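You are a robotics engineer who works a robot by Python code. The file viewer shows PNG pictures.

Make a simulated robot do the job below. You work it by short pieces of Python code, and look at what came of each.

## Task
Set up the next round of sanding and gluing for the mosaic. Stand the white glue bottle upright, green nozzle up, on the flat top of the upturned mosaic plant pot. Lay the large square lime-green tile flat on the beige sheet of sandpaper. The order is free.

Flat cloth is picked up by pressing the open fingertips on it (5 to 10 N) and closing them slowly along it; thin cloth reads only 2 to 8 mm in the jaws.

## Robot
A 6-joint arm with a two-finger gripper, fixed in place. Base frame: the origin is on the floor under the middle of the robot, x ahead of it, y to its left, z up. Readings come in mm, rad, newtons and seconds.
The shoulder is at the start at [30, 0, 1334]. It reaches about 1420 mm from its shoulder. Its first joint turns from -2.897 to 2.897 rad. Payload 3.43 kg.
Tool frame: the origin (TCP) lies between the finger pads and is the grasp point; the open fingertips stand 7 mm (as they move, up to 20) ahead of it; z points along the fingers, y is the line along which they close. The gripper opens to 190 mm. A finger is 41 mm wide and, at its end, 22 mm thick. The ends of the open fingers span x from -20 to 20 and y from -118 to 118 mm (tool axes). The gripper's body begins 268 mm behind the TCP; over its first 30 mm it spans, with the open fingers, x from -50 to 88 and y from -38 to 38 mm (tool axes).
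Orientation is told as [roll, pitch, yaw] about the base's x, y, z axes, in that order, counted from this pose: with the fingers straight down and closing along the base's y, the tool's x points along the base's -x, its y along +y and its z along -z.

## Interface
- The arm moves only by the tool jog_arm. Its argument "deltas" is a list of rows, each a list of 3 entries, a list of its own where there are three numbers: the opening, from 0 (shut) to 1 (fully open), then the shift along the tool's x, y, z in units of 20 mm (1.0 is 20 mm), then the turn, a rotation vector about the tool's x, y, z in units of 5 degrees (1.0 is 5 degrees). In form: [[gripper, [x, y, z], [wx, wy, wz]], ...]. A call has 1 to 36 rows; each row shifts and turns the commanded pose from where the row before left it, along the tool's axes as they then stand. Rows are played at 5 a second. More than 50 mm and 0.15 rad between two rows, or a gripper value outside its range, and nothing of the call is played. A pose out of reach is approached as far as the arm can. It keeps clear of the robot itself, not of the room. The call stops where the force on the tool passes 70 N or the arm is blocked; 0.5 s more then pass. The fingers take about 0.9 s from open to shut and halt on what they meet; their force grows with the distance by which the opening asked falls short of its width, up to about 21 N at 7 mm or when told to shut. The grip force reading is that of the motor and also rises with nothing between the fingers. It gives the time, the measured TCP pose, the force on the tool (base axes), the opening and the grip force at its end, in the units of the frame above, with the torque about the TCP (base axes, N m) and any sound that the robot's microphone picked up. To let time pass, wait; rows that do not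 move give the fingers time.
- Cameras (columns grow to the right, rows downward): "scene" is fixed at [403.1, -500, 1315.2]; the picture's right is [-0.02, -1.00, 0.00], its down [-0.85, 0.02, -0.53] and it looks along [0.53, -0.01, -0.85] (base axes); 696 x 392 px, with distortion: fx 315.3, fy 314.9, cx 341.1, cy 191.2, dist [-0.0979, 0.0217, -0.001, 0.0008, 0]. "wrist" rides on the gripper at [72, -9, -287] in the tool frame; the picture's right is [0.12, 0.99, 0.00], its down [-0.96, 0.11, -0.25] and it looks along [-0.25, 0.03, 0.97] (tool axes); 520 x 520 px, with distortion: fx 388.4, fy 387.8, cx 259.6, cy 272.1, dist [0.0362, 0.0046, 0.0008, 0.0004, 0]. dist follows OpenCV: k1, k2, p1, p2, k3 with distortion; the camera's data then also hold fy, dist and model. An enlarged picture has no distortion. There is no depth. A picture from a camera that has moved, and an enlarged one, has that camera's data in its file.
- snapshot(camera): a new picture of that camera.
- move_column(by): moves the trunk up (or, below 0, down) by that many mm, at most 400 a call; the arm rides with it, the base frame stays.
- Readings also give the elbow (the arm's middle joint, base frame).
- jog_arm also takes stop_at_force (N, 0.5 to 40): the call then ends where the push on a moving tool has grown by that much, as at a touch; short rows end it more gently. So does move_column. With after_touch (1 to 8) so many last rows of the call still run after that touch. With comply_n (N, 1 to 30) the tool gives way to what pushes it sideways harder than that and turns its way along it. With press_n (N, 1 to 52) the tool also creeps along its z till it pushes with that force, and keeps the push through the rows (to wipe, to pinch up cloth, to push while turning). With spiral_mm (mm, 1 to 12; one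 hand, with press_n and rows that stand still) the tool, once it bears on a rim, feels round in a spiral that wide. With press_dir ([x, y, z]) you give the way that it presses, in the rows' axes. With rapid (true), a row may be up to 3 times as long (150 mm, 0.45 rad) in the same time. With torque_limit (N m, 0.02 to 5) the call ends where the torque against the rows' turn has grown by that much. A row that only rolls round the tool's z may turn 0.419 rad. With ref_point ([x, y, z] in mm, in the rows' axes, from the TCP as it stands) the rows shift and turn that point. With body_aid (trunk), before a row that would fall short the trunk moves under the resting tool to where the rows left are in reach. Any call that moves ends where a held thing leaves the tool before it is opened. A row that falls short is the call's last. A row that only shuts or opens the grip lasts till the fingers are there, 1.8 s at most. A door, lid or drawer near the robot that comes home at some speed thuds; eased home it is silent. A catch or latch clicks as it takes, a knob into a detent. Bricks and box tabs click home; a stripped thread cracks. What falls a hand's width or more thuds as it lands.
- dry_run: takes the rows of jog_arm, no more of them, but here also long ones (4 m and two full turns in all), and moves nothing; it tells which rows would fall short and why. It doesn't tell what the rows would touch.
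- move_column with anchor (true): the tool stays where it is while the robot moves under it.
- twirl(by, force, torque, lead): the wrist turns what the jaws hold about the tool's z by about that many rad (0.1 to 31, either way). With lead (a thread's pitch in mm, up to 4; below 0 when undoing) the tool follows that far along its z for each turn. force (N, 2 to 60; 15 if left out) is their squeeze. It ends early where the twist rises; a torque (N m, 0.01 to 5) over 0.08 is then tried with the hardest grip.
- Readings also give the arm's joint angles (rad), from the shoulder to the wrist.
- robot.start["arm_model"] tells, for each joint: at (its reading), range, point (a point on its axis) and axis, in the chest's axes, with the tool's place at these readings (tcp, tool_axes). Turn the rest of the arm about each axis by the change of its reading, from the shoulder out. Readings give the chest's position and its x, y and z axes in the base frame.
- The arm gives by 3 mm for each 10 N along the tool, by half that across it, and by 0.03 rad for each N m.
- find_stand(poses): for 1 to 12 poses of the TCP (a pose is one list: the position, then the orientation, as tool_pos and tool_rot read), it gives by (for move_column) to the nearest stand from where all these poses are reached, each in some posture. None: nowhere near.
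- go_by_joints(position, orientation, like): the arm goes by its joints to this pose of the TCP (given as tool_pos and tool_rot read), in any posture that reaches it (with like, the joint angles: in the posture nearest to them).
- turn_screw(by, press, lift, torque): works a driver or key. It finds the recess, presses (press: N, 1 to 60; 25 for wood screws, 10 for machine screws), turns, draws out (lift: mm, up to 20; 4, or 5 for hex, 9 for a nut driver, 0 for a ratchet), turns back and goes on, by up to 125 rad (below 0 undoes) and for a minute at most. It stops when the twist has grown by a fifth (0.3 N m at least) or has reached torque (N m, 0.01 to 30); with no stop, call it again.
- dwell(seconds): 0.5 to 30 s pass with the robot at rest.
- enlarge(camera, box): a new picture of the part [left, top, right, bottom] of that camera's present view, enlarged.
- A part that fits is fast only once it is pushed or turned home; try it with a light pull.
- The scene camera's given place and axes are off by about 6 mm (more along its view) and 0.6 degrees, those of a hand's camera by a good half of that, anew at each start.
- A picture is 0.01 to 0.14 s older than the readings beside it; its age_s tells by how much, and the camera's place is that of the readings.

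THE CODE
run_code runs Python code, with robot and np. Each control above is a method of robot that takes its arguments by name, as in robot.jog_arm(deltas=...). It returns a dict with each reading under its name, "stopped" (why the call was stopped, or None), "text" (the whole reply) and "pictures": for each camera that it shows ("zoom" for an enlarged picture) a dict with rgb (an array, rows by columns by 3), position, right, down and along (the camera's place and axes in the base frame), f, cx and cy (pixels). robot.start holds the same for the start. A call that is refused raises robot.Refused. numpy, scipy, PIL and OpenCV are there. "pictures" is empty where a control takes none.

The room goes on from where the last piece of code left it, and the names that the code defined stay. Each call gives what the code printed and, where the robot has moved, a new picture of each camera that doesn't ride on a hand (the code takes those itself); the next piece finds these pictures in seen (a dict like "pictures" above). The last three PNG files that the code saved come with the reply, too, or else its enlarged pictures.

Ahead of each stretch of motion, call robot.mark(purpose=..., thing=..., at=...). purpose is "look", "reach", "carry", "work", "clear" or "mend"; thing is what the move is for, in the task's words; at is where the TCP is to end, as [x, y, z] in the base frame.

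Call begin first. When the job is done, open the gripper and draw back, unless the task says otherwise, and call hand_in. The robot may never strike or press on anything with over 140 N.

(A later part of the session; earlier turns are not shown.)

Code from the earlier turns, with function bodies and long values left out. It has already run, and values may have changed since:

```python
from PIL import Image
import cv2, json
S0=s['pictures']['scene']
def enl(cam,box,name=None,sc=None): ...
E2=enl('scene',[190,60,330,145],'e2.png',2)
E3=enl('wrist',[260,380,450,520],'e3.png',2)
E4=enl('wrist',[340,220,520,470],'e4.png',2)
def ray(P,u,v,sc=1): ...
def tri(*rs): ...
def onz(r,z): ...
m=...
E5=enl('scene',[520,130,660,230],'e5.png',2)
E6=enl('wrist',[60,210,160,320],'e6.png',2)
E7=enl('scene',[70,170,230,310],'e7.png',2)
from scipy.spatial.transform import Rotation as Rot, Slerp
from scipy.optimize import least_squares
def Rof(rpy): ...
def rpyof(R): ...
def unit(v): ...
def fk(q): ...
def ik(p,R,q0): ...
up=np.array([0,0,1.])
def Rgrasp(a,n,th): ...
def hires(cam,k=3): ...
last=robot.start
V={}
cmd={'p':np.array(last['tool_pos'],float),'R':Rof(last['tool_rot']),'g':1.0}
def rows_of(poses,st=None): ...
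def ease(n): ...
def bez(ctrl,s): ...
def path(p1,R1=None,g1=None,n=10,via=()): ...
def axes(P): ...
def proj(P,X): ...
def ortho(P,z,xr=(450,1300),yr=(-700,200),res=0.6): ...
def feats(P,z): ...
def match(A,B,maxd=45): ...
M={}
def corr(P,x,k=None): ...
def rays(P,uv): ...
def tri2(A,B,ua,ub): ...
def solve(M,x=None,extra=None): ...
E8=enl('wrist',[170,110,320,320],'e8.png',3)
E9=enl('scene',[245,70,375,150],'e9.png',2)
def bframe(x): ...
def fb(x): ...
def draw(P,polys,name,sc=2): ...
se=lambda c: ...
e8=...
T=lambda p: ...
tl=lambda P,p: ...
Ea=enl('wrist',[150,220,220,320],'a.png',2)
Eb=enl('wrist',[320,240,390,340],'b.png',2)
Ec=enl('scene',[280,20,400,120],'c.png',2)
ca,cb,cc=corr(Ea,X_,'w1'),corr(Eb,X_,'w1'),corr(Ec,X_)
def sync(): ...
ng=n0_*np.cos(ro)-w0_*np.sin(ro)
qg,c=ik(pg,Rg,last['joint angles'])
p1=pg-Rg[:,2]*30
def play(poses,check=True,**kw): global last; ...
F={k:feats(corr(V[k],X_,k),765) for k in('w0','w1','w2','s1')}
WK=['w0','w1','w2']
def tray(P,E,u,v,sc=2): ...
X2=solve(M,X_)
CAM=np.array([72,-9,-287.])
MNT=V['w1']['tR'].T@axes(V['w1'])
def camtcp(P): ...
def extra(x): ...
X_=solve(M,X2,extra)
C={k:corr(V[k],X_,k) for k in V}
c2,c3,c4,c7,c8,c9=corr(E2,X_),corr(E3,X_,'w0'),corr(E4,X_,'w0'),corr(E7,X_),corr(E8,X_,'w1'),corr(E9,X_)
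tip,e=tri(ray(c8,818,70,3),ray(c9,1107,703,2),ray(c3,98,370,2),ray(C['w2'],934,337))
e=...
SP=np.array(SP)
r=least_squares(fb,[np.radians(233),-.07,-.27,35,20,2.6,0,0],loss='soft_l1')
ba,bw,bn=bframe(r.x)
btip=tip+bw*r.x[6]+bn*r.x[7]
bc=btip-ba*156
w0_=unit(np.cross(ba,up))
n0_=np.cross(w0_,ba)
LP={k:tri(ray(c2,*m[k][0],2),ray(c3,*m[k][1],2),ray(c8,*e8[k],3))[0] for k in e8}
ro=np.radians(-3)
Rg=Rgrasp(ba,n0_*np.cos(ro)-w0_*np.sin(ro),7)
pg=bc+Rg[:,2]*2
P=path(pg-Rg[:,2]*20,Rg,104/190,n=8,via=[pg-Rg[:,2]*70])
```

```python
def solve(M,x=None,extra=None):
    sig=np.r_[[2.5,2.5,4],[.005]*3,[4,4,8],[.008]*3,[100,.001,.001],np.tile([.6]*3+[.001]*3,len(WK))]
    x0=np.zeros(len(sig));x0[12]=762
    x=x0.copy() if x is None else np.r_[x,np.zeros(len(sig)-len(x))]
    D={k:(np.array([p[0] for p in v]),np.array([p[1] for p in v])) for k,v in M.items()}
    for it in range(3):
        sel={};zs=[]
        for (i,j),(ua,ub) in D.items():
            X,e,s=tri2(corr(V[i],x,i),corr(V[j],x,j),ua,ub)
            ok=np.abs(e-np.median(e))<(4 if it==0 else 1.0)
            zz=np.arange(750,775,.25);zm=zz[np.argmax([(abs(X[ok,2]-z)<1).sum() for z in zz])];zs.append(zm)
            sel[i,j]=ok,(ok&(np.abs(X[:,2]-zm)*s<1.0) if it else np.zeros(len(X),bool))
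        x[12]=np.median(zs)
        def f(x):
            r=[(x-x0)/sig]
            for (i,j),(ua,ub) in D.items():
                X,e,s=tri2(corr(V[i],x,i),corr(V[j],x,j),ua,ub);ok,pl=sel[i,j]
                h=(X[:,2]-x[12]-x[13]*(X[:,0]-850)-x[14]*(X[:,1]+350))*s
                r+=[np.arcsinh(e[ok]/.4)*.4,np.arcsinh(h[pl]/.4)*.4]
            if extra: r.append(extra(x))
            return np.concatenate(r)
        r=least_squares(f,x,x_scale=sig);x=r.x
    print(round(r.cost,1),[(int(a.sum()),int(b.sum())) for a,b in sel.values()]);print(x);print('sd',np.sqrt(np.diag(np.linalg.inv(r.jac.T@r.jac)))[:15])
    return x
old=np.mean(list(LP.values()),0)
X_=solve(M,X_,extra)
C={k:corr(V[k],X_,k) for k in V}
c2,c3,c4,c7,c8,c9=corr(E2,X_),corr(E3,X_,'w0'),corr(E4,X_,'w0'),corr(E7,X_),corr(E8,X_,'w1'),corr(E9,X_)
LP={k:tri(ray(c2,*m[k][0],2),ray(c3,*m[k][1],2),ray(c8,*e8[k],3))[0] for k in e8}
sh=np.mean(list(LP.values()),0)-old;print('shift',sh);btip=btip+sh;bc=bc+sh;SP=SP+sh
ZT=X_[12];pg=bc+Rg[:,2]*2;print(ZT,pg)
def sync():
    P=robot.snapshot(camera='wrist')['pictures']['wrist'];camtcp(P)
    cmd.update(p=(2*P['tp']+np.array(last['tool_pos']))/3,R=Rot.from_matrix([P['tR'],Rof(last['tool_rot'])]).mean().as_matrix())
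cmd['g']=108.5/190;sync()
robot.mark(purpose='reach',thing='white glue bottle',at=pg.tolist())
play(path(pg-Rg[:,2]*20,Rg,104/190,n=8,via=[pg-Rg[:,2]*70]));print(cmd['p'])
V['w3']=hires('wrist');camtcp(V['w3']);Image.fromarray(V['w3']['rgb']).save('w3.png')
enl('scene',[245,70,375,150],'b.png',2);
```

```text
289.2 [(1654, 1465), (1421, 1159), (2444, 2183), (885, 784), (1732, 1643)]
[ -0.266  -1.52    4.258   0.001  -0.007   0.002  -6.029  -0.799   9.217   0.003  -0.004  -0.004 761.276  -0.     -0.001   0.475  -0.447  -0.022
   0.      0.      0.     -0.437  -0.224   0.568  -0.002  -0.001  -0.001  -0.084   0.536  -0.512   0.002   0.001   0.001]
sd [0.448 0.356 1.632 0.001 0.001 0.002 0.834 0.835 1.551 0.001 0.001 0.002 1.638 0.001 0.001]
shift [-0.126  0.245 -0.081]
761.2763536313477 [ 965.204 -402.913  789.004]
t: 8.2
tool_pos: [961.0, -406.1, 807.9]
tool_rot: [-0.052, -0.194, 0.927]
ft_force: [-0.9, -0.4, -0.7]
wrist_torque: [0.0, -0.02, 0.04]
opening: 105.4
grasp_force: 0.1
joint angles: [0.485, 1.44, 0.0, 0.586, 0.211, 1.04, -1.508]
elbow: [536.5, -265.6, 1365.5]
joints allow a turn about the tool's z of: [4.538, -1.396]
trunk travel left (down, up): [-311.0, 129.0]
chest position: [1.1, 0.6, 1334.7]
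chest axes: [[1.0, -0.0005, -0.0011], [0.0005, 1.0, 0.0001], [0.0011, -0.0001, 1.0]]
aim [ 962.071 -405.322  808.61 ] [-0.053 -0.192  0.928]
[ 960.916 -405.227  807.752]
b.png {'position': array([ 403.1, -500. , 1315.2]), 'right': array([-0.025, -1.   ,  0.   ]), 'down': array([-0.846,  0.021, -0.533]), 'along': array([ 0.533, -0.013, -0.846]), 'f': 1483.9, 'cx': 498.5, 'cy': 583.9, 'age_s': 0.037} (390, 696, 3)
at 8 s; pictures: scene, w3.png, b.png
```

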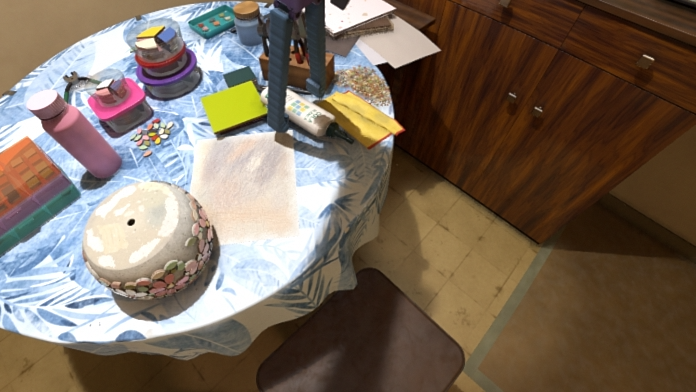

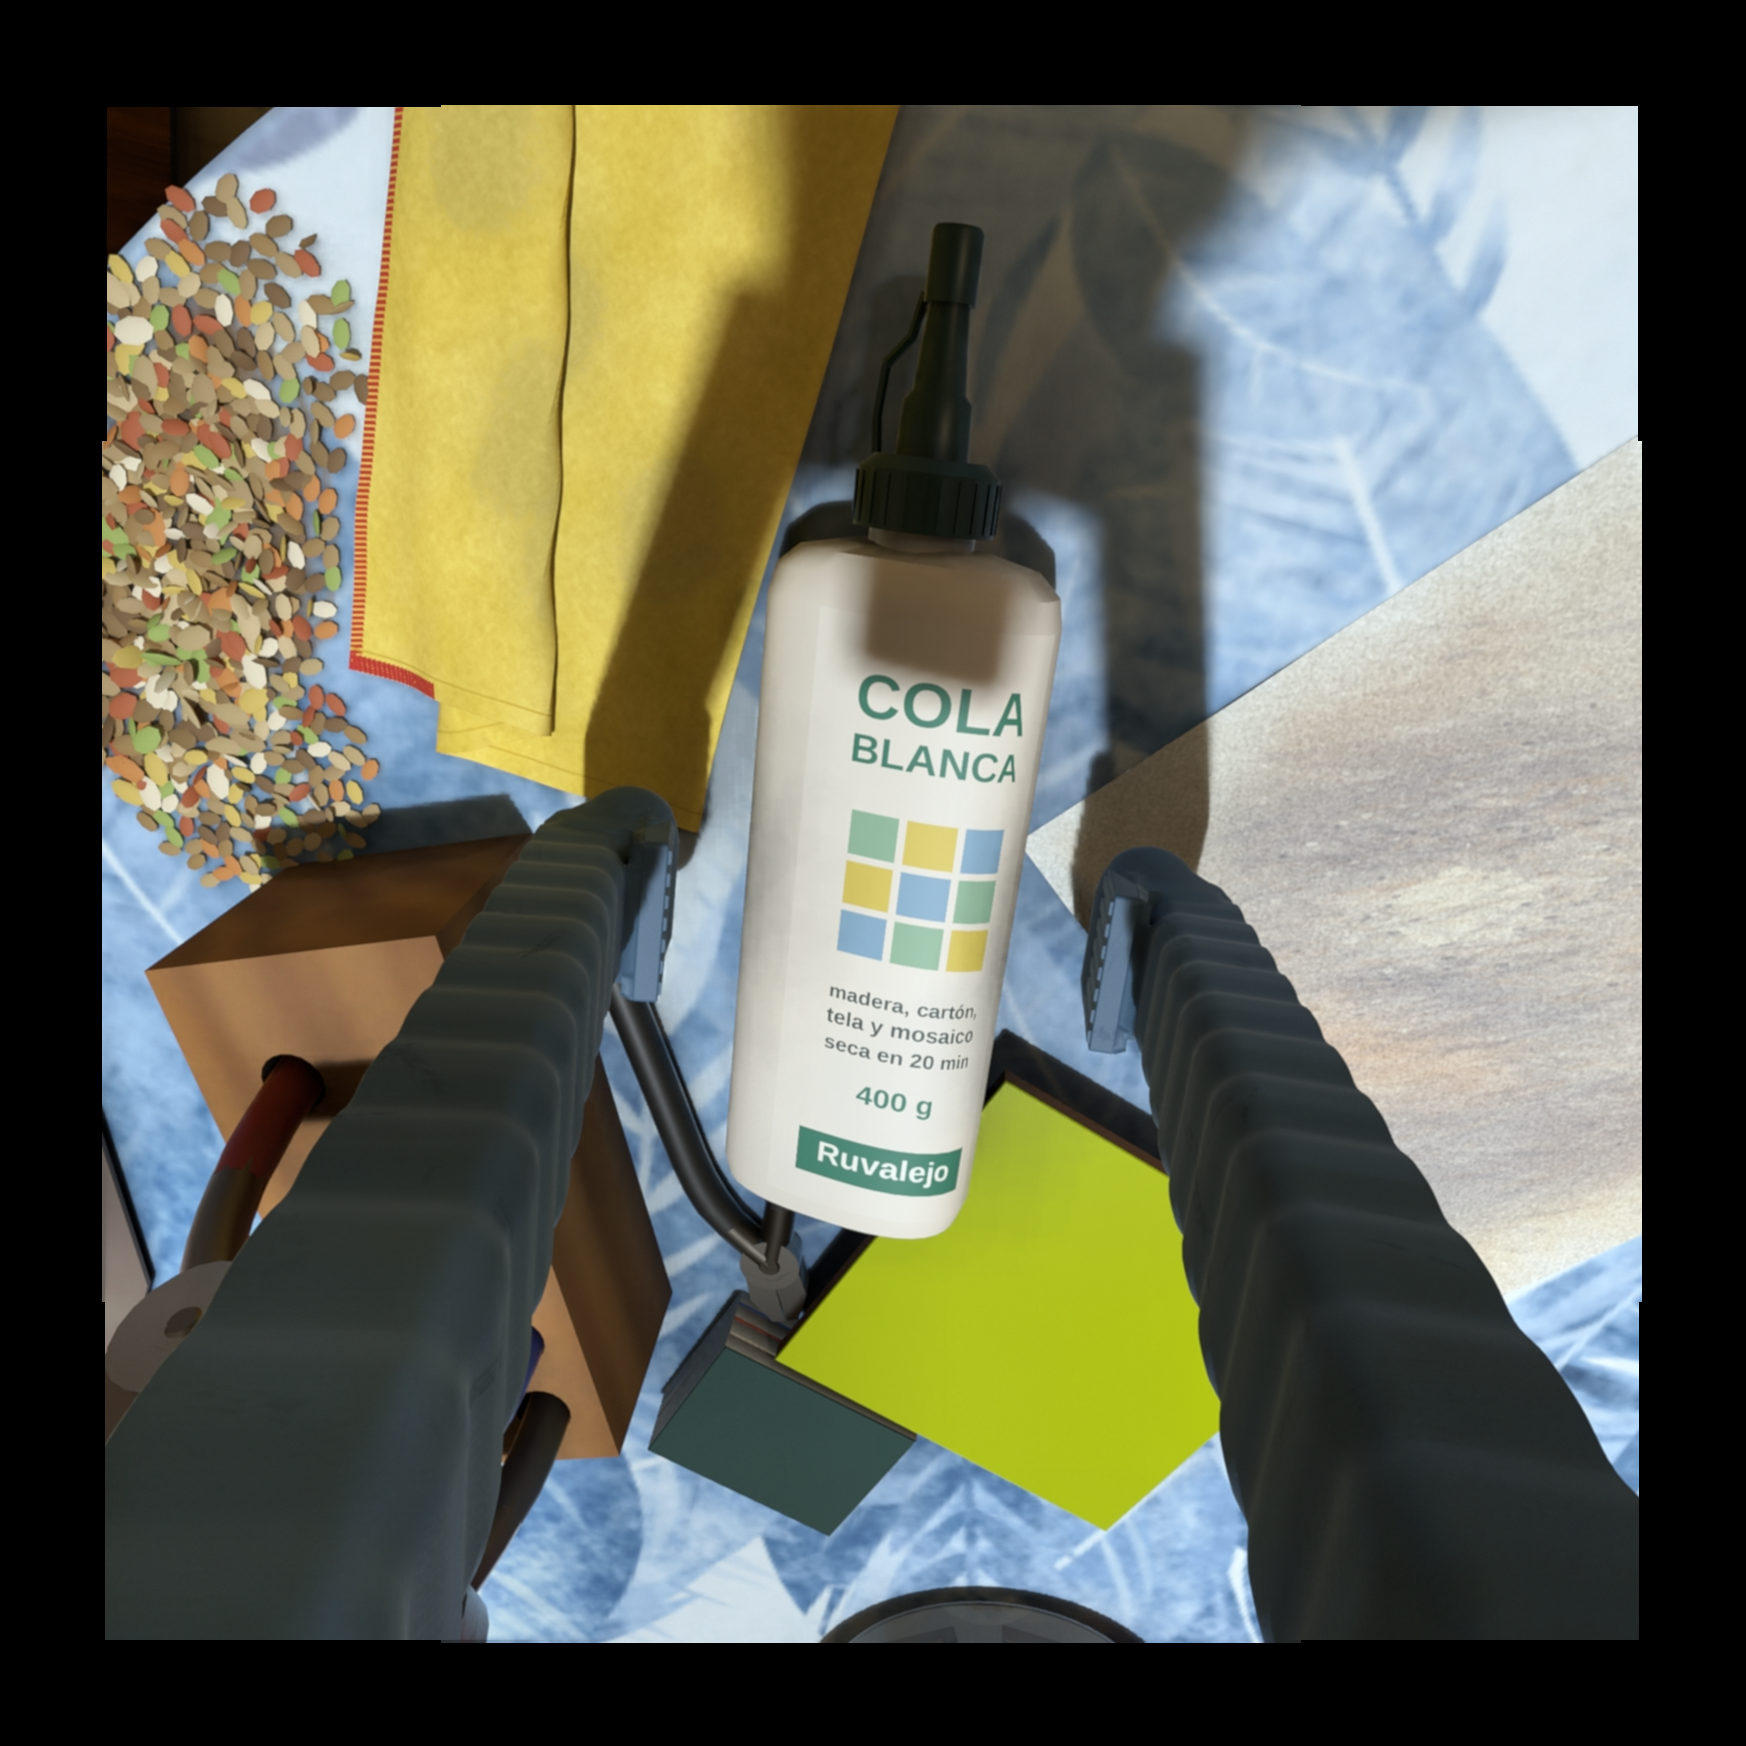

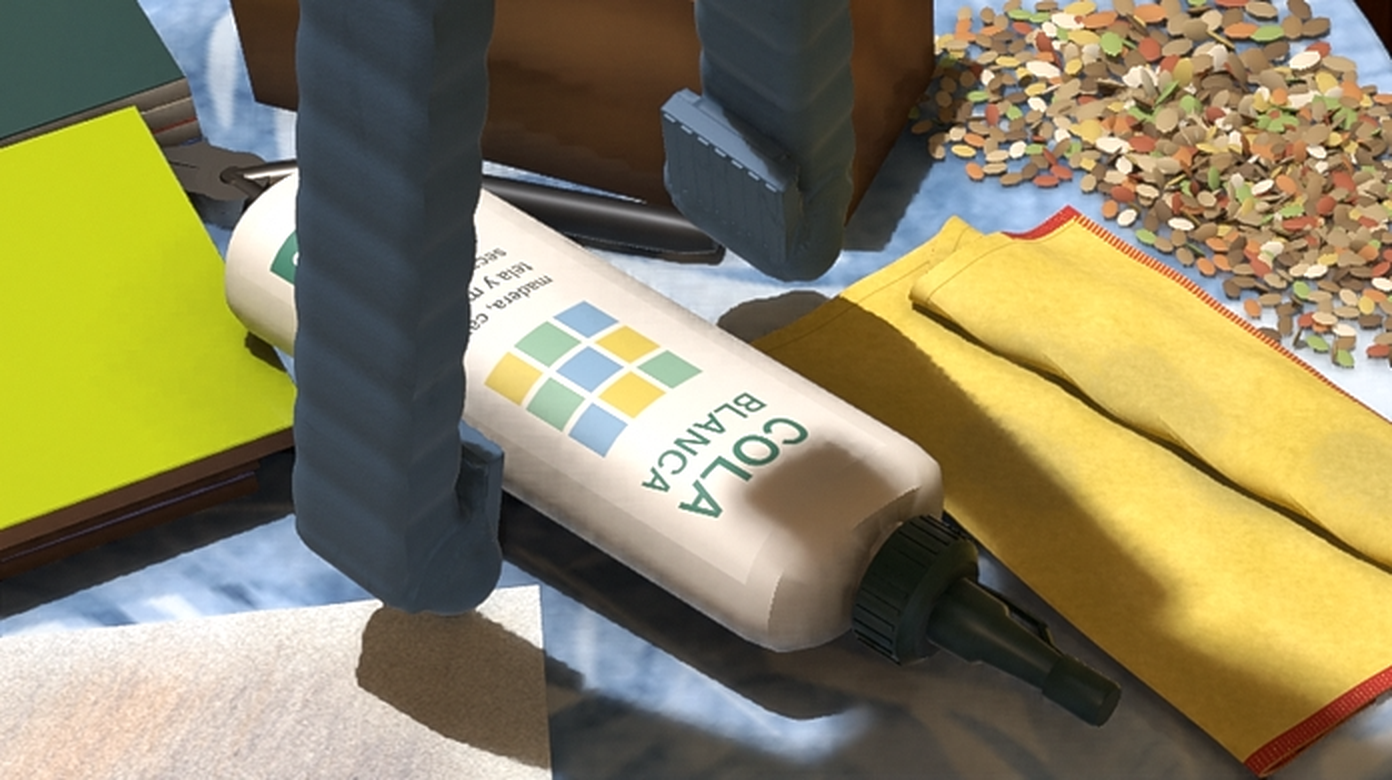

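```python
play(path(pg,Rg,92/190,n=4),stop_at_force=5)
if not last['stopped']:
    play([(cmd['p'],cmd['R'],g/190) for g in(84,78,73,68,62,50,0)],check=False)
V['w4']=hires('wrist');camtcp(V['w4']);Image.fromarray(V['w4']['rgb']).save('w4.png');print(cmd)
enl('scene',[245,70,375,150],'b.png',2);
```

```text
t: 10.0
tool_pos: [965.4, -403.4, 789.2]
tool_rot: [-0.057, -0.195, 0.929]
ft_force: [-0.5, -0.4, -0.2]
wrist_torque: [-0.02, 0.0, 0.03]
opening: 91.6
grasp_force: 0.1
joint angles: [0.482, 1.478, 0.0, 0.541, 0.213, 1.042, -1.504]
elbow: [534.3, -265.5, 1342.6]
joints allow a turn about the tool's z of: [4.363, -1.396]
trunk travel left (down, up): [-311.0, 129.0]
chest position: [1.3, 0.7, 1334.7]
chest axes: [[1.0, -0.0005, -0.0012], [0.0005, 1.0, 0.0001], [0.0012, -0.0001, 1.0]]
aim [ 965.204 -402.913  789.004] [-0.053 -0.192  0.928]
t: 13.2
tool_pos: [966.7, -403.1, 788.1]
tool_rot: [-0.052, -0.193, 0.926]
ft_force: [0.0, 0.2, -1.2]
mean force: [-0.14, 0.18, -0.08]
wrist_torque: [0.02, 0.01, -0.01]
opening: 70.3
grasp_force: 20.4
joint angles: [0.48, 1.489, 0.0, 0.517, 0.209, 1.059, -1.499]
elbow: [539.5, -264.4, 1335.2]
joints allow a turn about the tool's z of: [4.363, -1.396]
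trunk travel left (down, up): [-311.0, 129.0]
chest position: [1.6, 0.5, 1334.7]
chest axes: [[1.0, 0.0, -0.0015], [0.0, 1.0, 0.0002], [0.0015, -0.0002, 1.0]]
aim [ 965.417 -402.31   789.102] [-0.056 -0.196  0.929]
{'p': array([ 966.457, -402.014,  788.181]), 'R': array([[-0.589, -0.793,  0.157],
       [-0.785,  0.607,  0.123],
       [-0.193, -0.051, -0.98 ]]), 'g': 0.5710526315789474}
b.png {'position': array([ 403.1, -500. , 1315.2]), 'right': array([-0.025, -1.   ,  0.   ]), 'down': array([-0.846,  0.021, -0.533]), 'along': array([ 0.533, -0.013, -0.846]), 'f': 1483.9, 'cx': 498.5, 'cy': 583.9, 'age_s': 0.029} (390, 696, 3)
at 13 s; pictures: scene, w4.png, b.png
```

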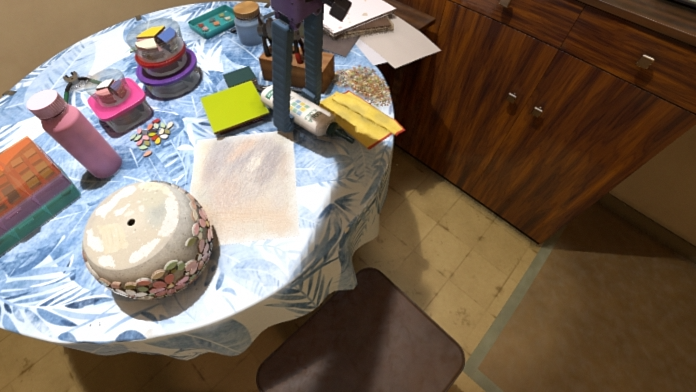

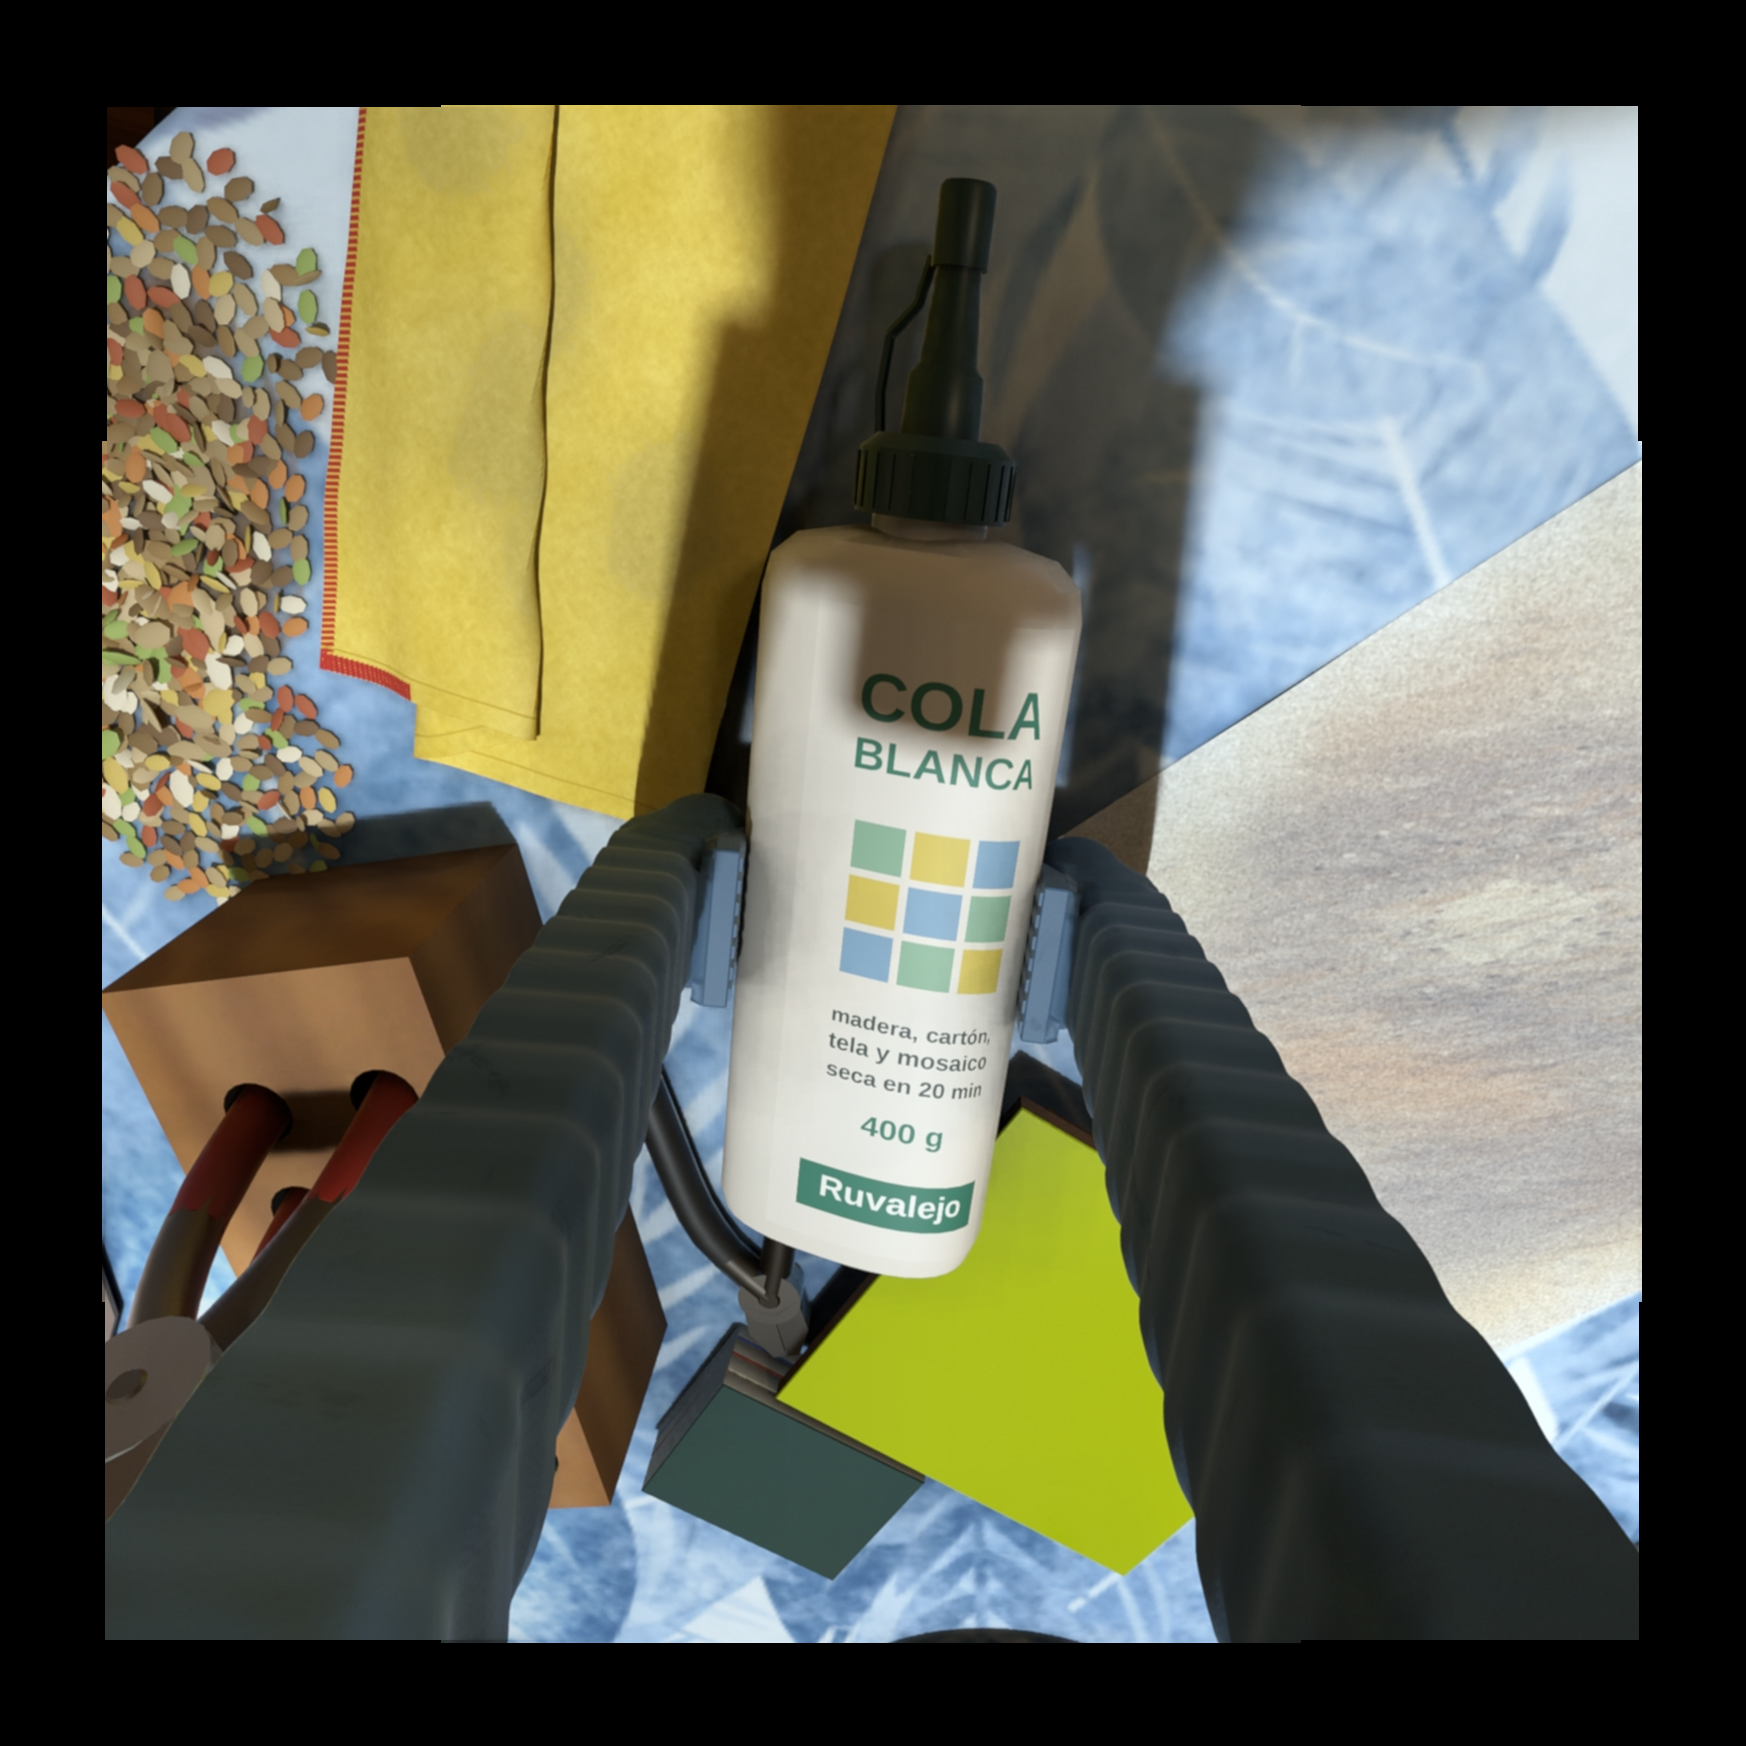

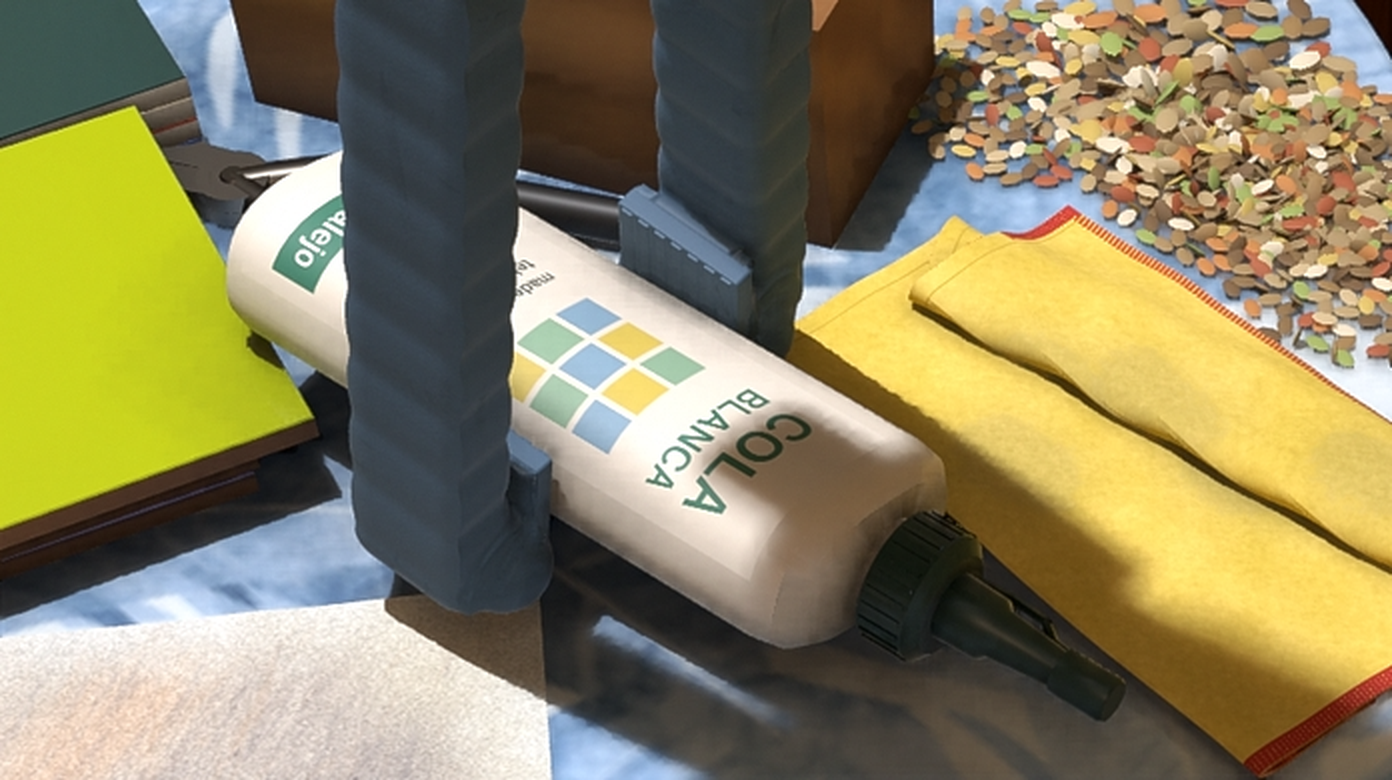

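```python
def play(poses,check=True,**kw):
    global last
    rows=rows_of(poses)
    if check:
        t=robot.dry_run(deltas=rows)['text']
        if 'every row is in reach' not in t: raise RuntimeError(t)
    last=robot.jog_arm(deltas=rows,**kw); sync(); cmd['g']=poses[-1][2]
    print('\n'.join(l for l in last['text'].split('\n') if not l.startswith(('chest','trunk','joints allow')))); print('aim',poses[-1][0],rpyof(poses[-1][1]),'est',cmd['p'])
    return last
cmd['g']=0.0
a_t=cmd['R'].T@ba; base_t=cmd['R'].T@(btip-ba*248-cmd['p']);print(a_t,base_t)
for z in(858,862,866):print(onz(ray(c7,614,282,2),z))
POT=onz(ray(c7,614,282,2),862)
robot.mark(purpose='carry',thing='white glue bottle',at=(POT+up*92).tolist())
play(path(cmd['p']+np.array([-12,0,70]),n=7,via=[cmd['p']+up*40]))
V['w5']=hires('wrist');camtcp(V['w5']);Image.fromarray(V['w5']['rgb']).save('w5.png')
def Rplace(az,a_t):
    h=np.array([np.cos(np.radians(az)),np.sin(np.radians(az)),0]);R=Rgrasp(up,h,7)
    v=R@a_t;c=np.cross(v,up);return Rot.from_rotvec(unit(c)*np.arcsin(np.linalg.norm(c))).as_matrix()@R
Rp=Rplace(112,a_t);ph=POT-Rp@base_t+up*35
P=path(ph,Rp,n=30,via=[cmd['p']+np.array([-40,10,170]),ph+np.array([40,-60,90])])
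q=last['joint angles']
for p,R,g in P:
    q2,c=ik(p,R,q);dq=abs(q2-q).max();q=q2
    L=p-np.outer(np.linspace(0,450,30),R[:,2]);pk=np.c_[np.full(30,837),np.full(30,44),np.minimum(L[:,2],965)]
    print(p.round(),(p+R@base_t).round(),q.round(2),round(dq,2),np.linalg.norm(L-pk,axis=1).min().round())
print(robot.dry_run(deltas=rows_of(P))['text'])
```

```text
[ 0.992 -0.001 -0.124] [-90.009   0.487   8.303]
[ 639.615 -148.462  858.   ]
[ 637.563 -151.536  862.   ]
[ 635.51  -154.609  866.   ]
t: 15.2
tool_pos: [954.5, -403.3, 860.2]
tool_rot: [-0.052, -0.193, 0.926]
ft_force: [-0.5, -0.1, -3.3]
wrist_torque: [-0.03, -0.04, -0.01]
opening: 70.3
grasp_force: 20.7
joint angles: [0.485, 1.342, 0.0, 0.693, 0.213, 1.033, -1.511]
elbow: [533.7, -261.4, 1422.9]
aim [ 954.457 -402.014  858.181] [-0.052 -0.194  0.927] est [ 954.158 -401.905  859.86 ]
[ 954. -402.  862.] [1008. -330.  870.] [ 0.48  1.34  0.    0.69  0.21  1.03 -1.51] 0.01 461.0
[ 953. -401.  866.] [1006. -329.  874.] [ 0.48  1.33  0.    0.71  0.19  1.02 -1.5 ] 0.03 460.0
[ 950. -401.  874.] [1003. -327.  879.] [ 0.47  1.3   0.    0.75  0.16  1.   -1.5 ] 0.04 459.0
[ 947. -399.  884.] [ 998. -325.  886.] [ 0.45  1.27  0.    0.81  0.13  0.96 -1.49] 0.05 457.0
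[ 942. -397.  896.] [ 992. -322.  895.] [ 0.44  1.23  0.    0.87  0.08  0.93 -1.47] 0.06 452.0
[ 936. -394.  909.] [ 984. -317.  904.] [ 0.42  1.18  0.    0.94  0.02  0.88 -1.44] 0.07 444.0
[ 927. -389.  923.] [ 974. -312.  913.] [ 0.39  1.14  0.    1.02 -0.05  0.84 -1.4 ] 0.08 435.0
[ 917. -383.  938.] [ 961. -305.  923.] [ 0.36  1.09  0.    1.11 -0.14  0.79 -1.34] 0.09 423.0
[ 905. -375.  953.] [ 946. -297.  932.] [ 0.33  1.04  0.    1.2  -0.25  0.74 -1.27] 0.11 410.0
[ 891. -365.  967.] [ 929. -288.  940.] [ 0.3   0.99  0.    1.3  -0.38  0.7  -1.17] 0.13 396.0
[ 874. -354.  981.] [ 910. -278.  947.] [ 0.26  0.94  0.    1.39 -0.52  0.67 -1.05] 0.15 379.0
[ 856. -341.  993.] [ 889. -267.  953.] [ 0.21  0.9   0.    1.49 -0.68  0.66 -0.91] 0.16 362.0
[ 837. -327. 1004.] [ 867. -255.  958.] [ 0.16  0.87  0.    1.58 -0.85  0.66 -0.76] 0.17 344.0
[ 817. -312. 1014.] [ 843. -244.  961.] [ 0.11  0.85  0.    1.67 -1.01  0.68 -0.6 ] 0.16 326.0
[ 797. -297. 1021.] [ 819. -232.  963.] [ 0.06  0.83  0.    1.76 -1.15  0.72 -0.46] 0.14 309.0
[ 776. -281. 1027.] [ 796. -220.  963.] [ 0.    0.82  0.    1.84 -1.27  0.78 -0.33] 0.13 293.0
[ 756. -265. 1030.] [ 773. -208.  961.] [-0.05  0.83  0.    1.91 -1.36  0.84 -0.22] 0.11 280.0
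[ 737. -249. 1032.] [ 751. -198.  959.] [-0.11  0.85  0.    1.97 -1.43  0.91 -0.13] 0.09 269.0
[ 719. -234. 1032.] [ 730. -188.  954.] [-0.17  0.87  0.    2.02 -1.48  0.99 -0.05] 0.08 262.0
[ 703. -220. 1030.] [ 711. -180.  949.] [-0.22  0.91  0.    2.06 -1.51  1.06  0.01] 0.07 257.0
[ 688. -207. 1027.] [ 695. -173.  943.] [-0.27  0.95  0.    2.09 -1.53  1.12  0.06] 0.07 254.0
[ 676. -195. 1022.] [ 681. -167.  936.] [-0.31  1.    0.    2.11 -1.53  1.19  0.11] 0.06 254.0
[ 666. -185. 1017.] [ 669. -162.  929.] [-0.35  1.05  0.    2.12 -1.53  1.24  0.14] 0.05 254.0
[ 657. -176. 1011.] [ 659. -158.  922.] [-0.38  1.09  0.    2.12 -1.53  1.29  0.17] 0.05 255.0
[ 651. -169. 1005.] [ 652. -156.  916.] [-0.41  1.14  0.    2.12 -1.53  1.33  0.19] 0.04 257.0
[ 646. -164.  999.] [ 646. -154.  910.] [-0.43  1.18  0.    2.12 -1.53  1.37  0.2 ] 0.04 258.0
[ 643. -159.  995.] [ 642. -153.  904.] [-0.44  1.21  0.    2.11 -1.52  1.39  0.21] 0.03 259.0
[ 641. -156.  991.] [ 640. -152.  900.] [-0.46  1.24  0.    2.1  -1.52  1.41  0.21] 0.02 260.0
[ 639. -155.  988.] [ 638. -152.  898.] [-0.46  1.25  0.    2.1  -1.52  1.43  0.22] 0.02 260.0
[ 639. -154.  987.] [ 638. -152.  897.] [-0.46  1.26  0.    2.1  -1.52  1.43  0.22] 0.01 260.0
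every row is in reach
at 15 s; pictures: scene, w5.png
```

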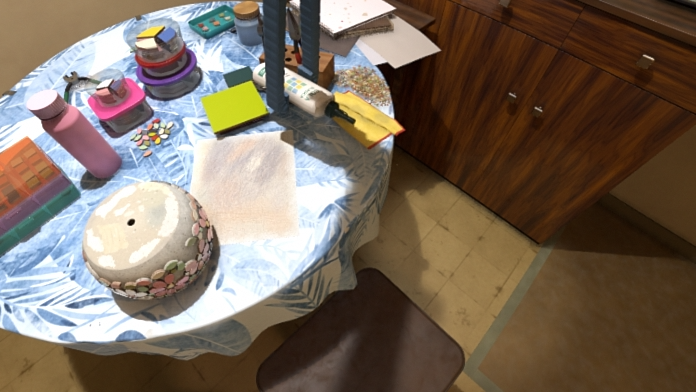

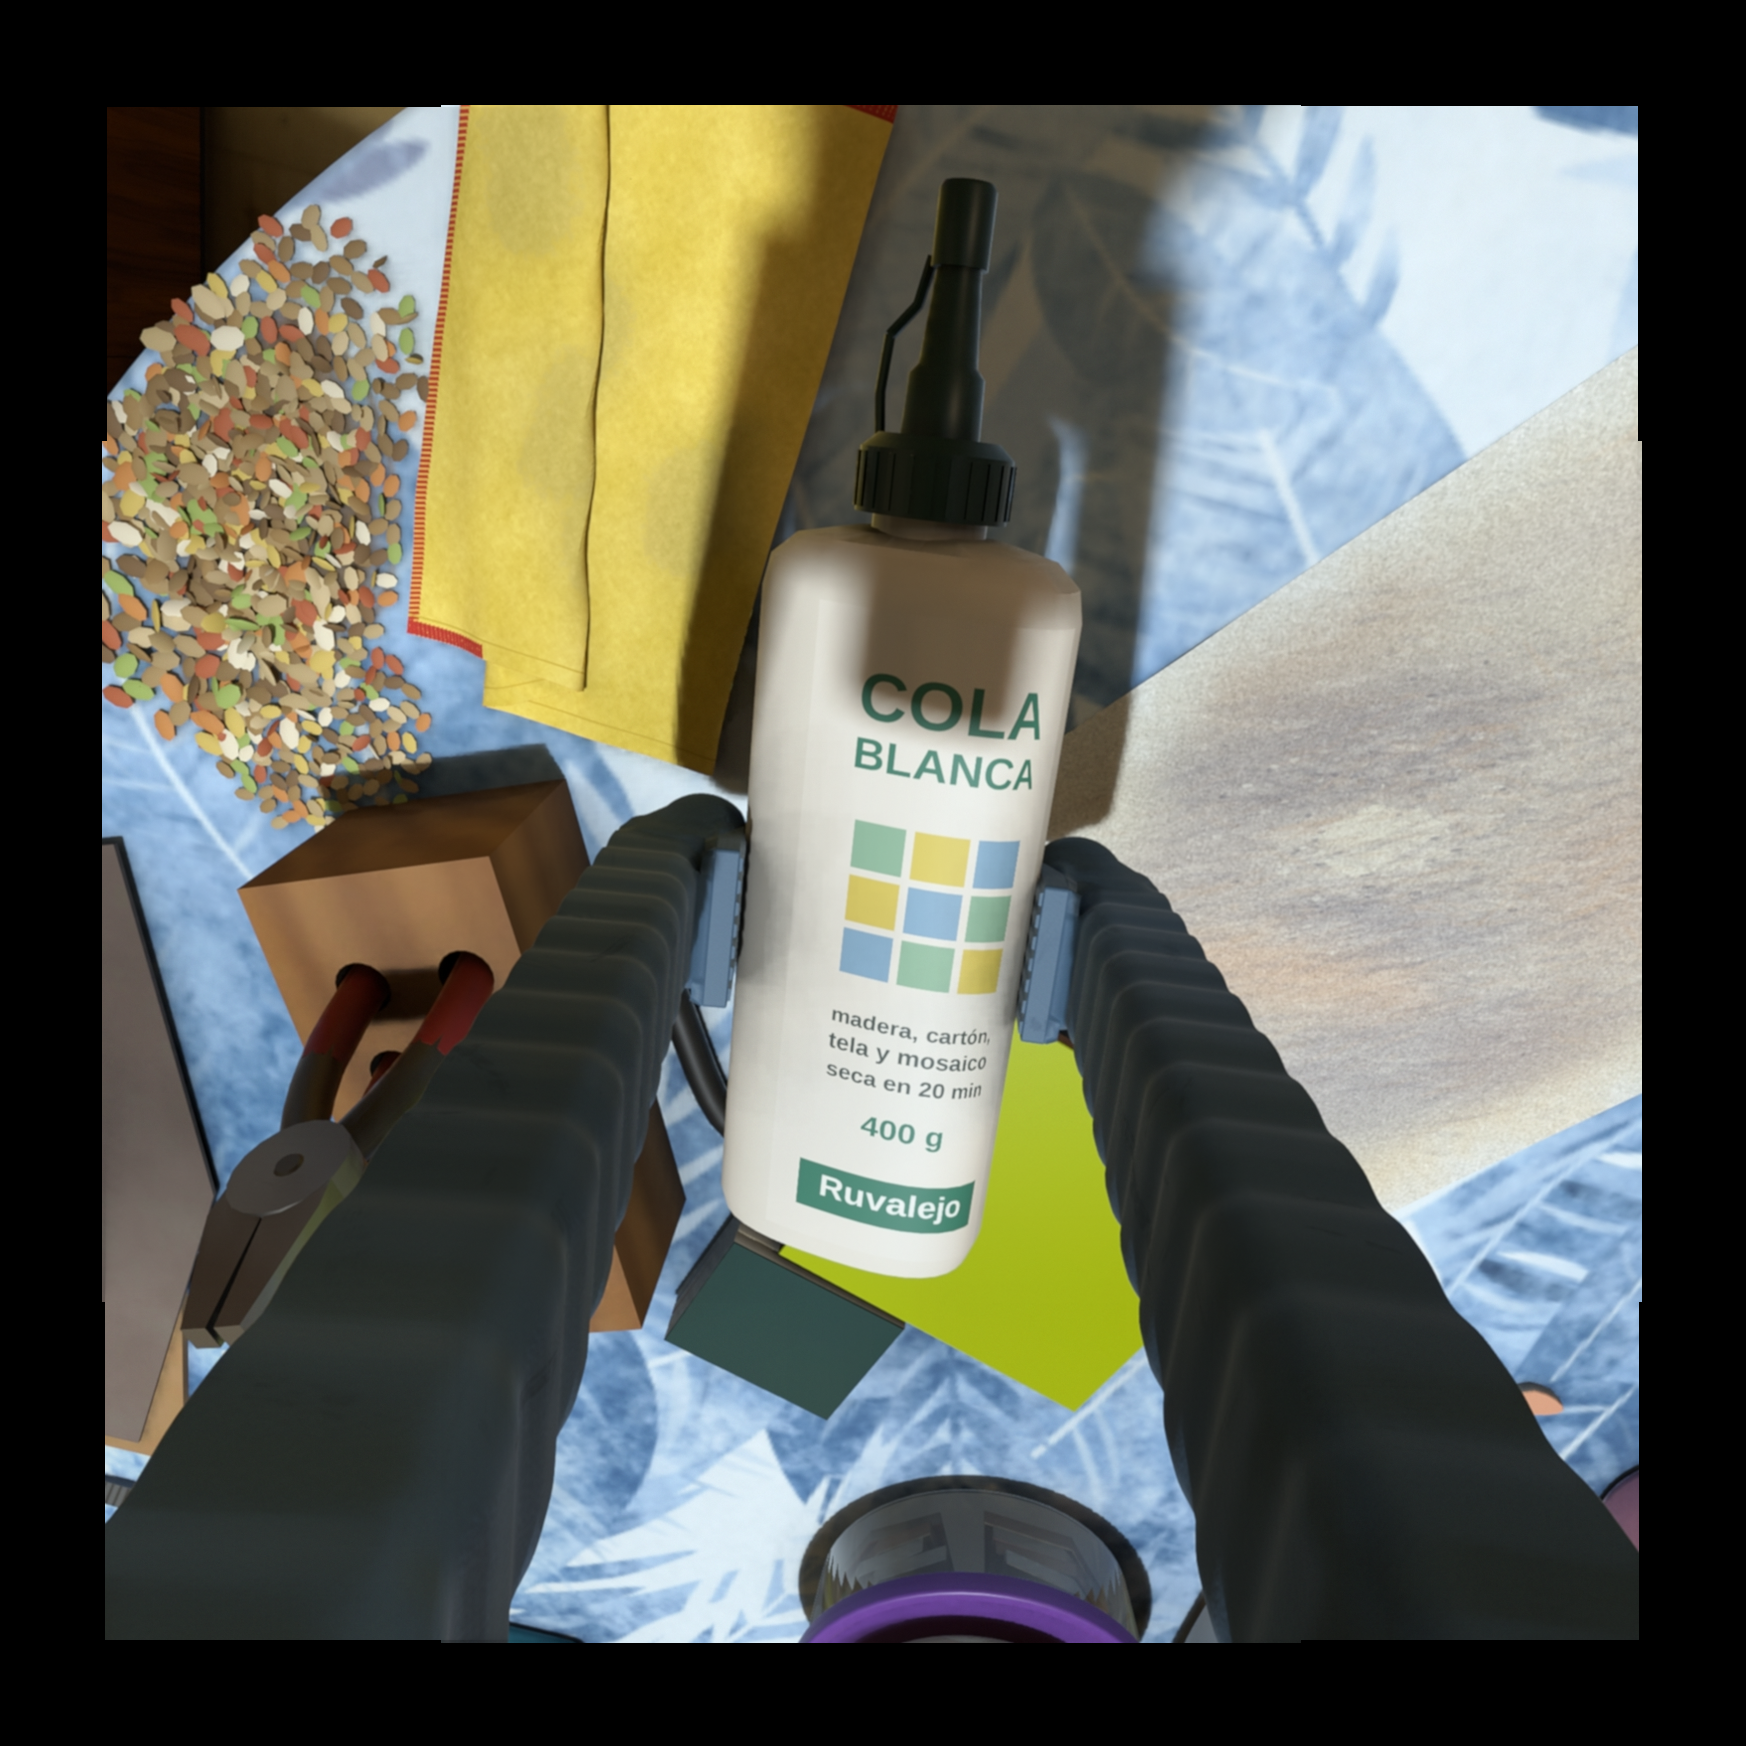

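```python
V['s2']=hires('scene',4);C['s2']=corr(V['s2'],X_)
im,f=ortho(C['s2'],761,(300,1400),(-700,500),1.0)
for az in(112,122):
    R=Rplace(az,a_t);p=POT-R@base_t
    for d in(0,268,415):
        x=p-R[:,2]*d;cv2.circle(im,(int(500-x[1]),int(1400-x[0])),50,(255,0,0),1)
Image.fromarray(im).save('a.png');enl('scene',[0,110,140,290],'b.png',2);
```

```text
b.png {'position': array([ 403.1, -500. , 1315.2]), 'right': array([-0.025, -1.   ,  0.   ]), 'down': array([-0.846,  0.021, -0.533]), 'along': array([ 0.533, -0.013, -0.846]), 'f': 612.0, 'cx': 793.1, 'cy': 174.2, 'age_s': 0.048} (390, 696, 3)
at 15 s; pictures: a.png, b.png
```

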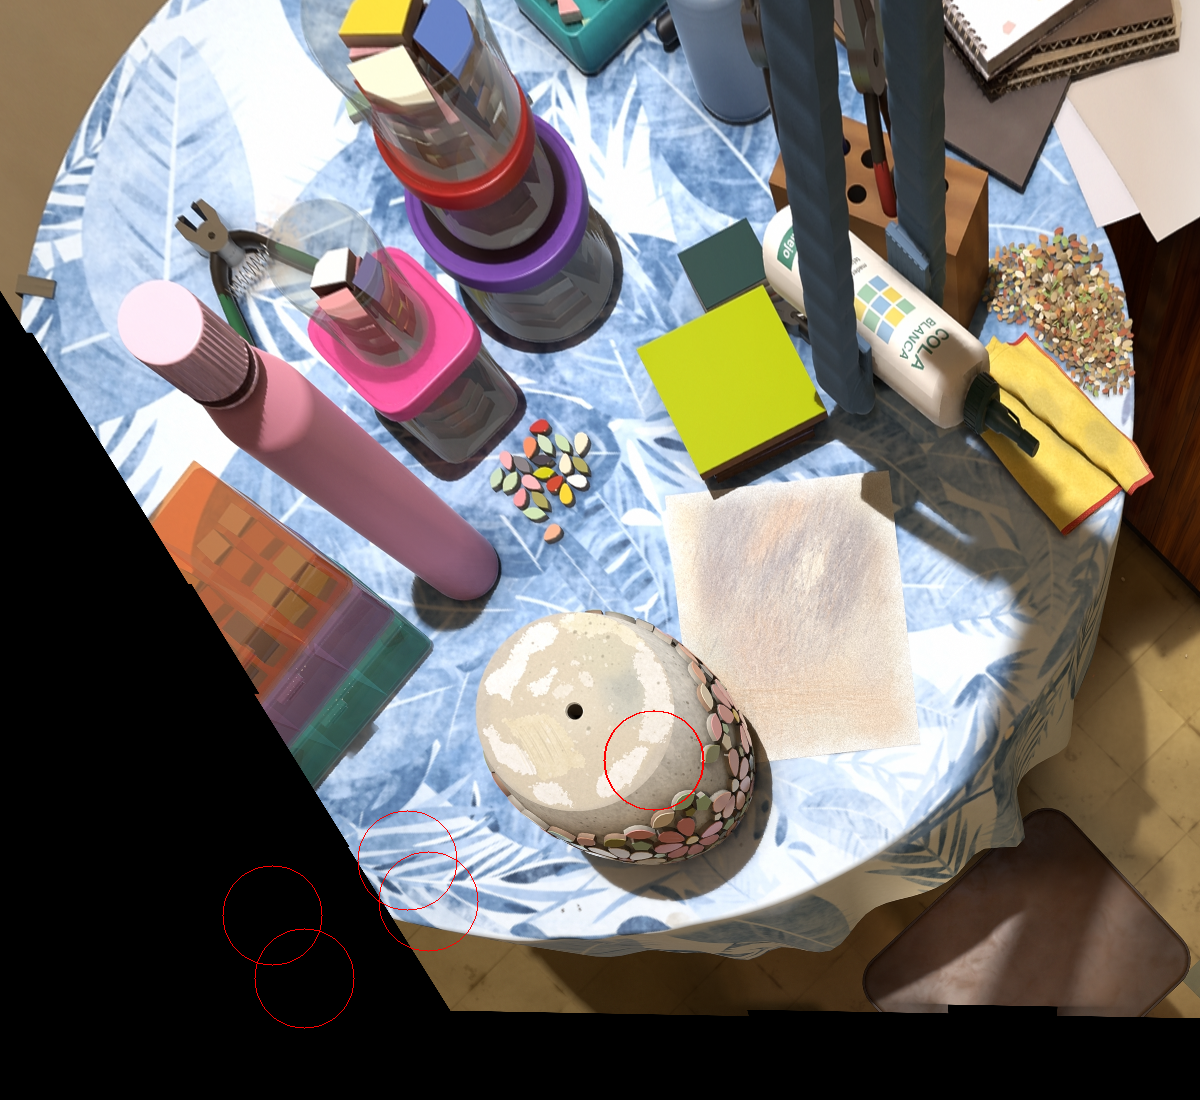

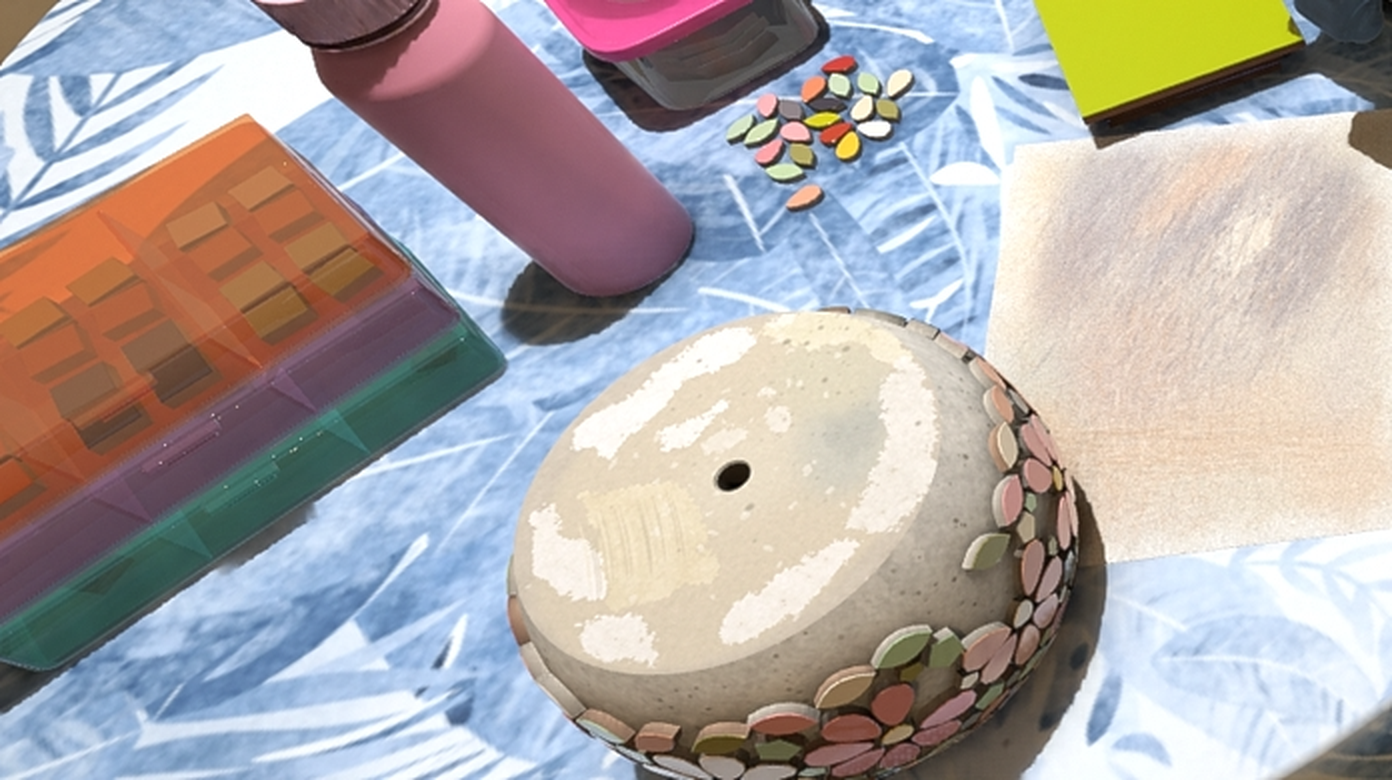

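```python
POT=onz(ray(c7,614,282,2),875);print(POT)
Rp=Rplace(117,a_t);ph=POT-Rp@base_t+up*32
P=path(ph,Rp,n=28,via=[cmd['p']+np.array([-40,10,170]),ph+np.array([40,-60,80])])
robot.mark(purpose='carry',thing='white glue bottle',at=(POT-Rp@base_t).tolist())
play(P)
V['w6']=hires('wrist');camtcp(V['w6']);Image.fromarray(V['w6']['rgb']).save('w6.png')
Ed=enl('scene',[0,130,230,310],'b.png',2);Ed['cam']='scene'
```

```text
[ 630.893 -161.525  875.   ]
t: 21.8
tool_pos: [632.3, -162.9, 995.1]
tool_rot: [-0.041, 1.447, 2.001]
ft_force: [-1.1, 0.8, -4.9]
wrist_torque: [-0.03, 0.02, 0.0]
opening: 70.3
grasp_force: 20.3
joint angles: [-0.456, 1.253, 0.0, 2.211, -1.625, 1.459, 0.332]
elbow: [529.3, 247.8, 1471.6]
aim [ 632.589 -163.952  997.344] [-0.007  1.446  2.035] est [ 632.259 -163.088  995.66 ]
b.png {'position': array([ 403.1, -500. , 1315.2]), 'right': array([-0.025, -1.   ,  0.   ]), 'down': array([-0.846,  0.021, -0.533]), 'along': array([ 0.533, -0.013, -0.846]), 'f': 611.2, 'cx': 792.0, 'cy': 130.7, 'age_s': 0.032} (390, 696, 3)
at 22 s; pictures: scene, w6.png, b.png
```

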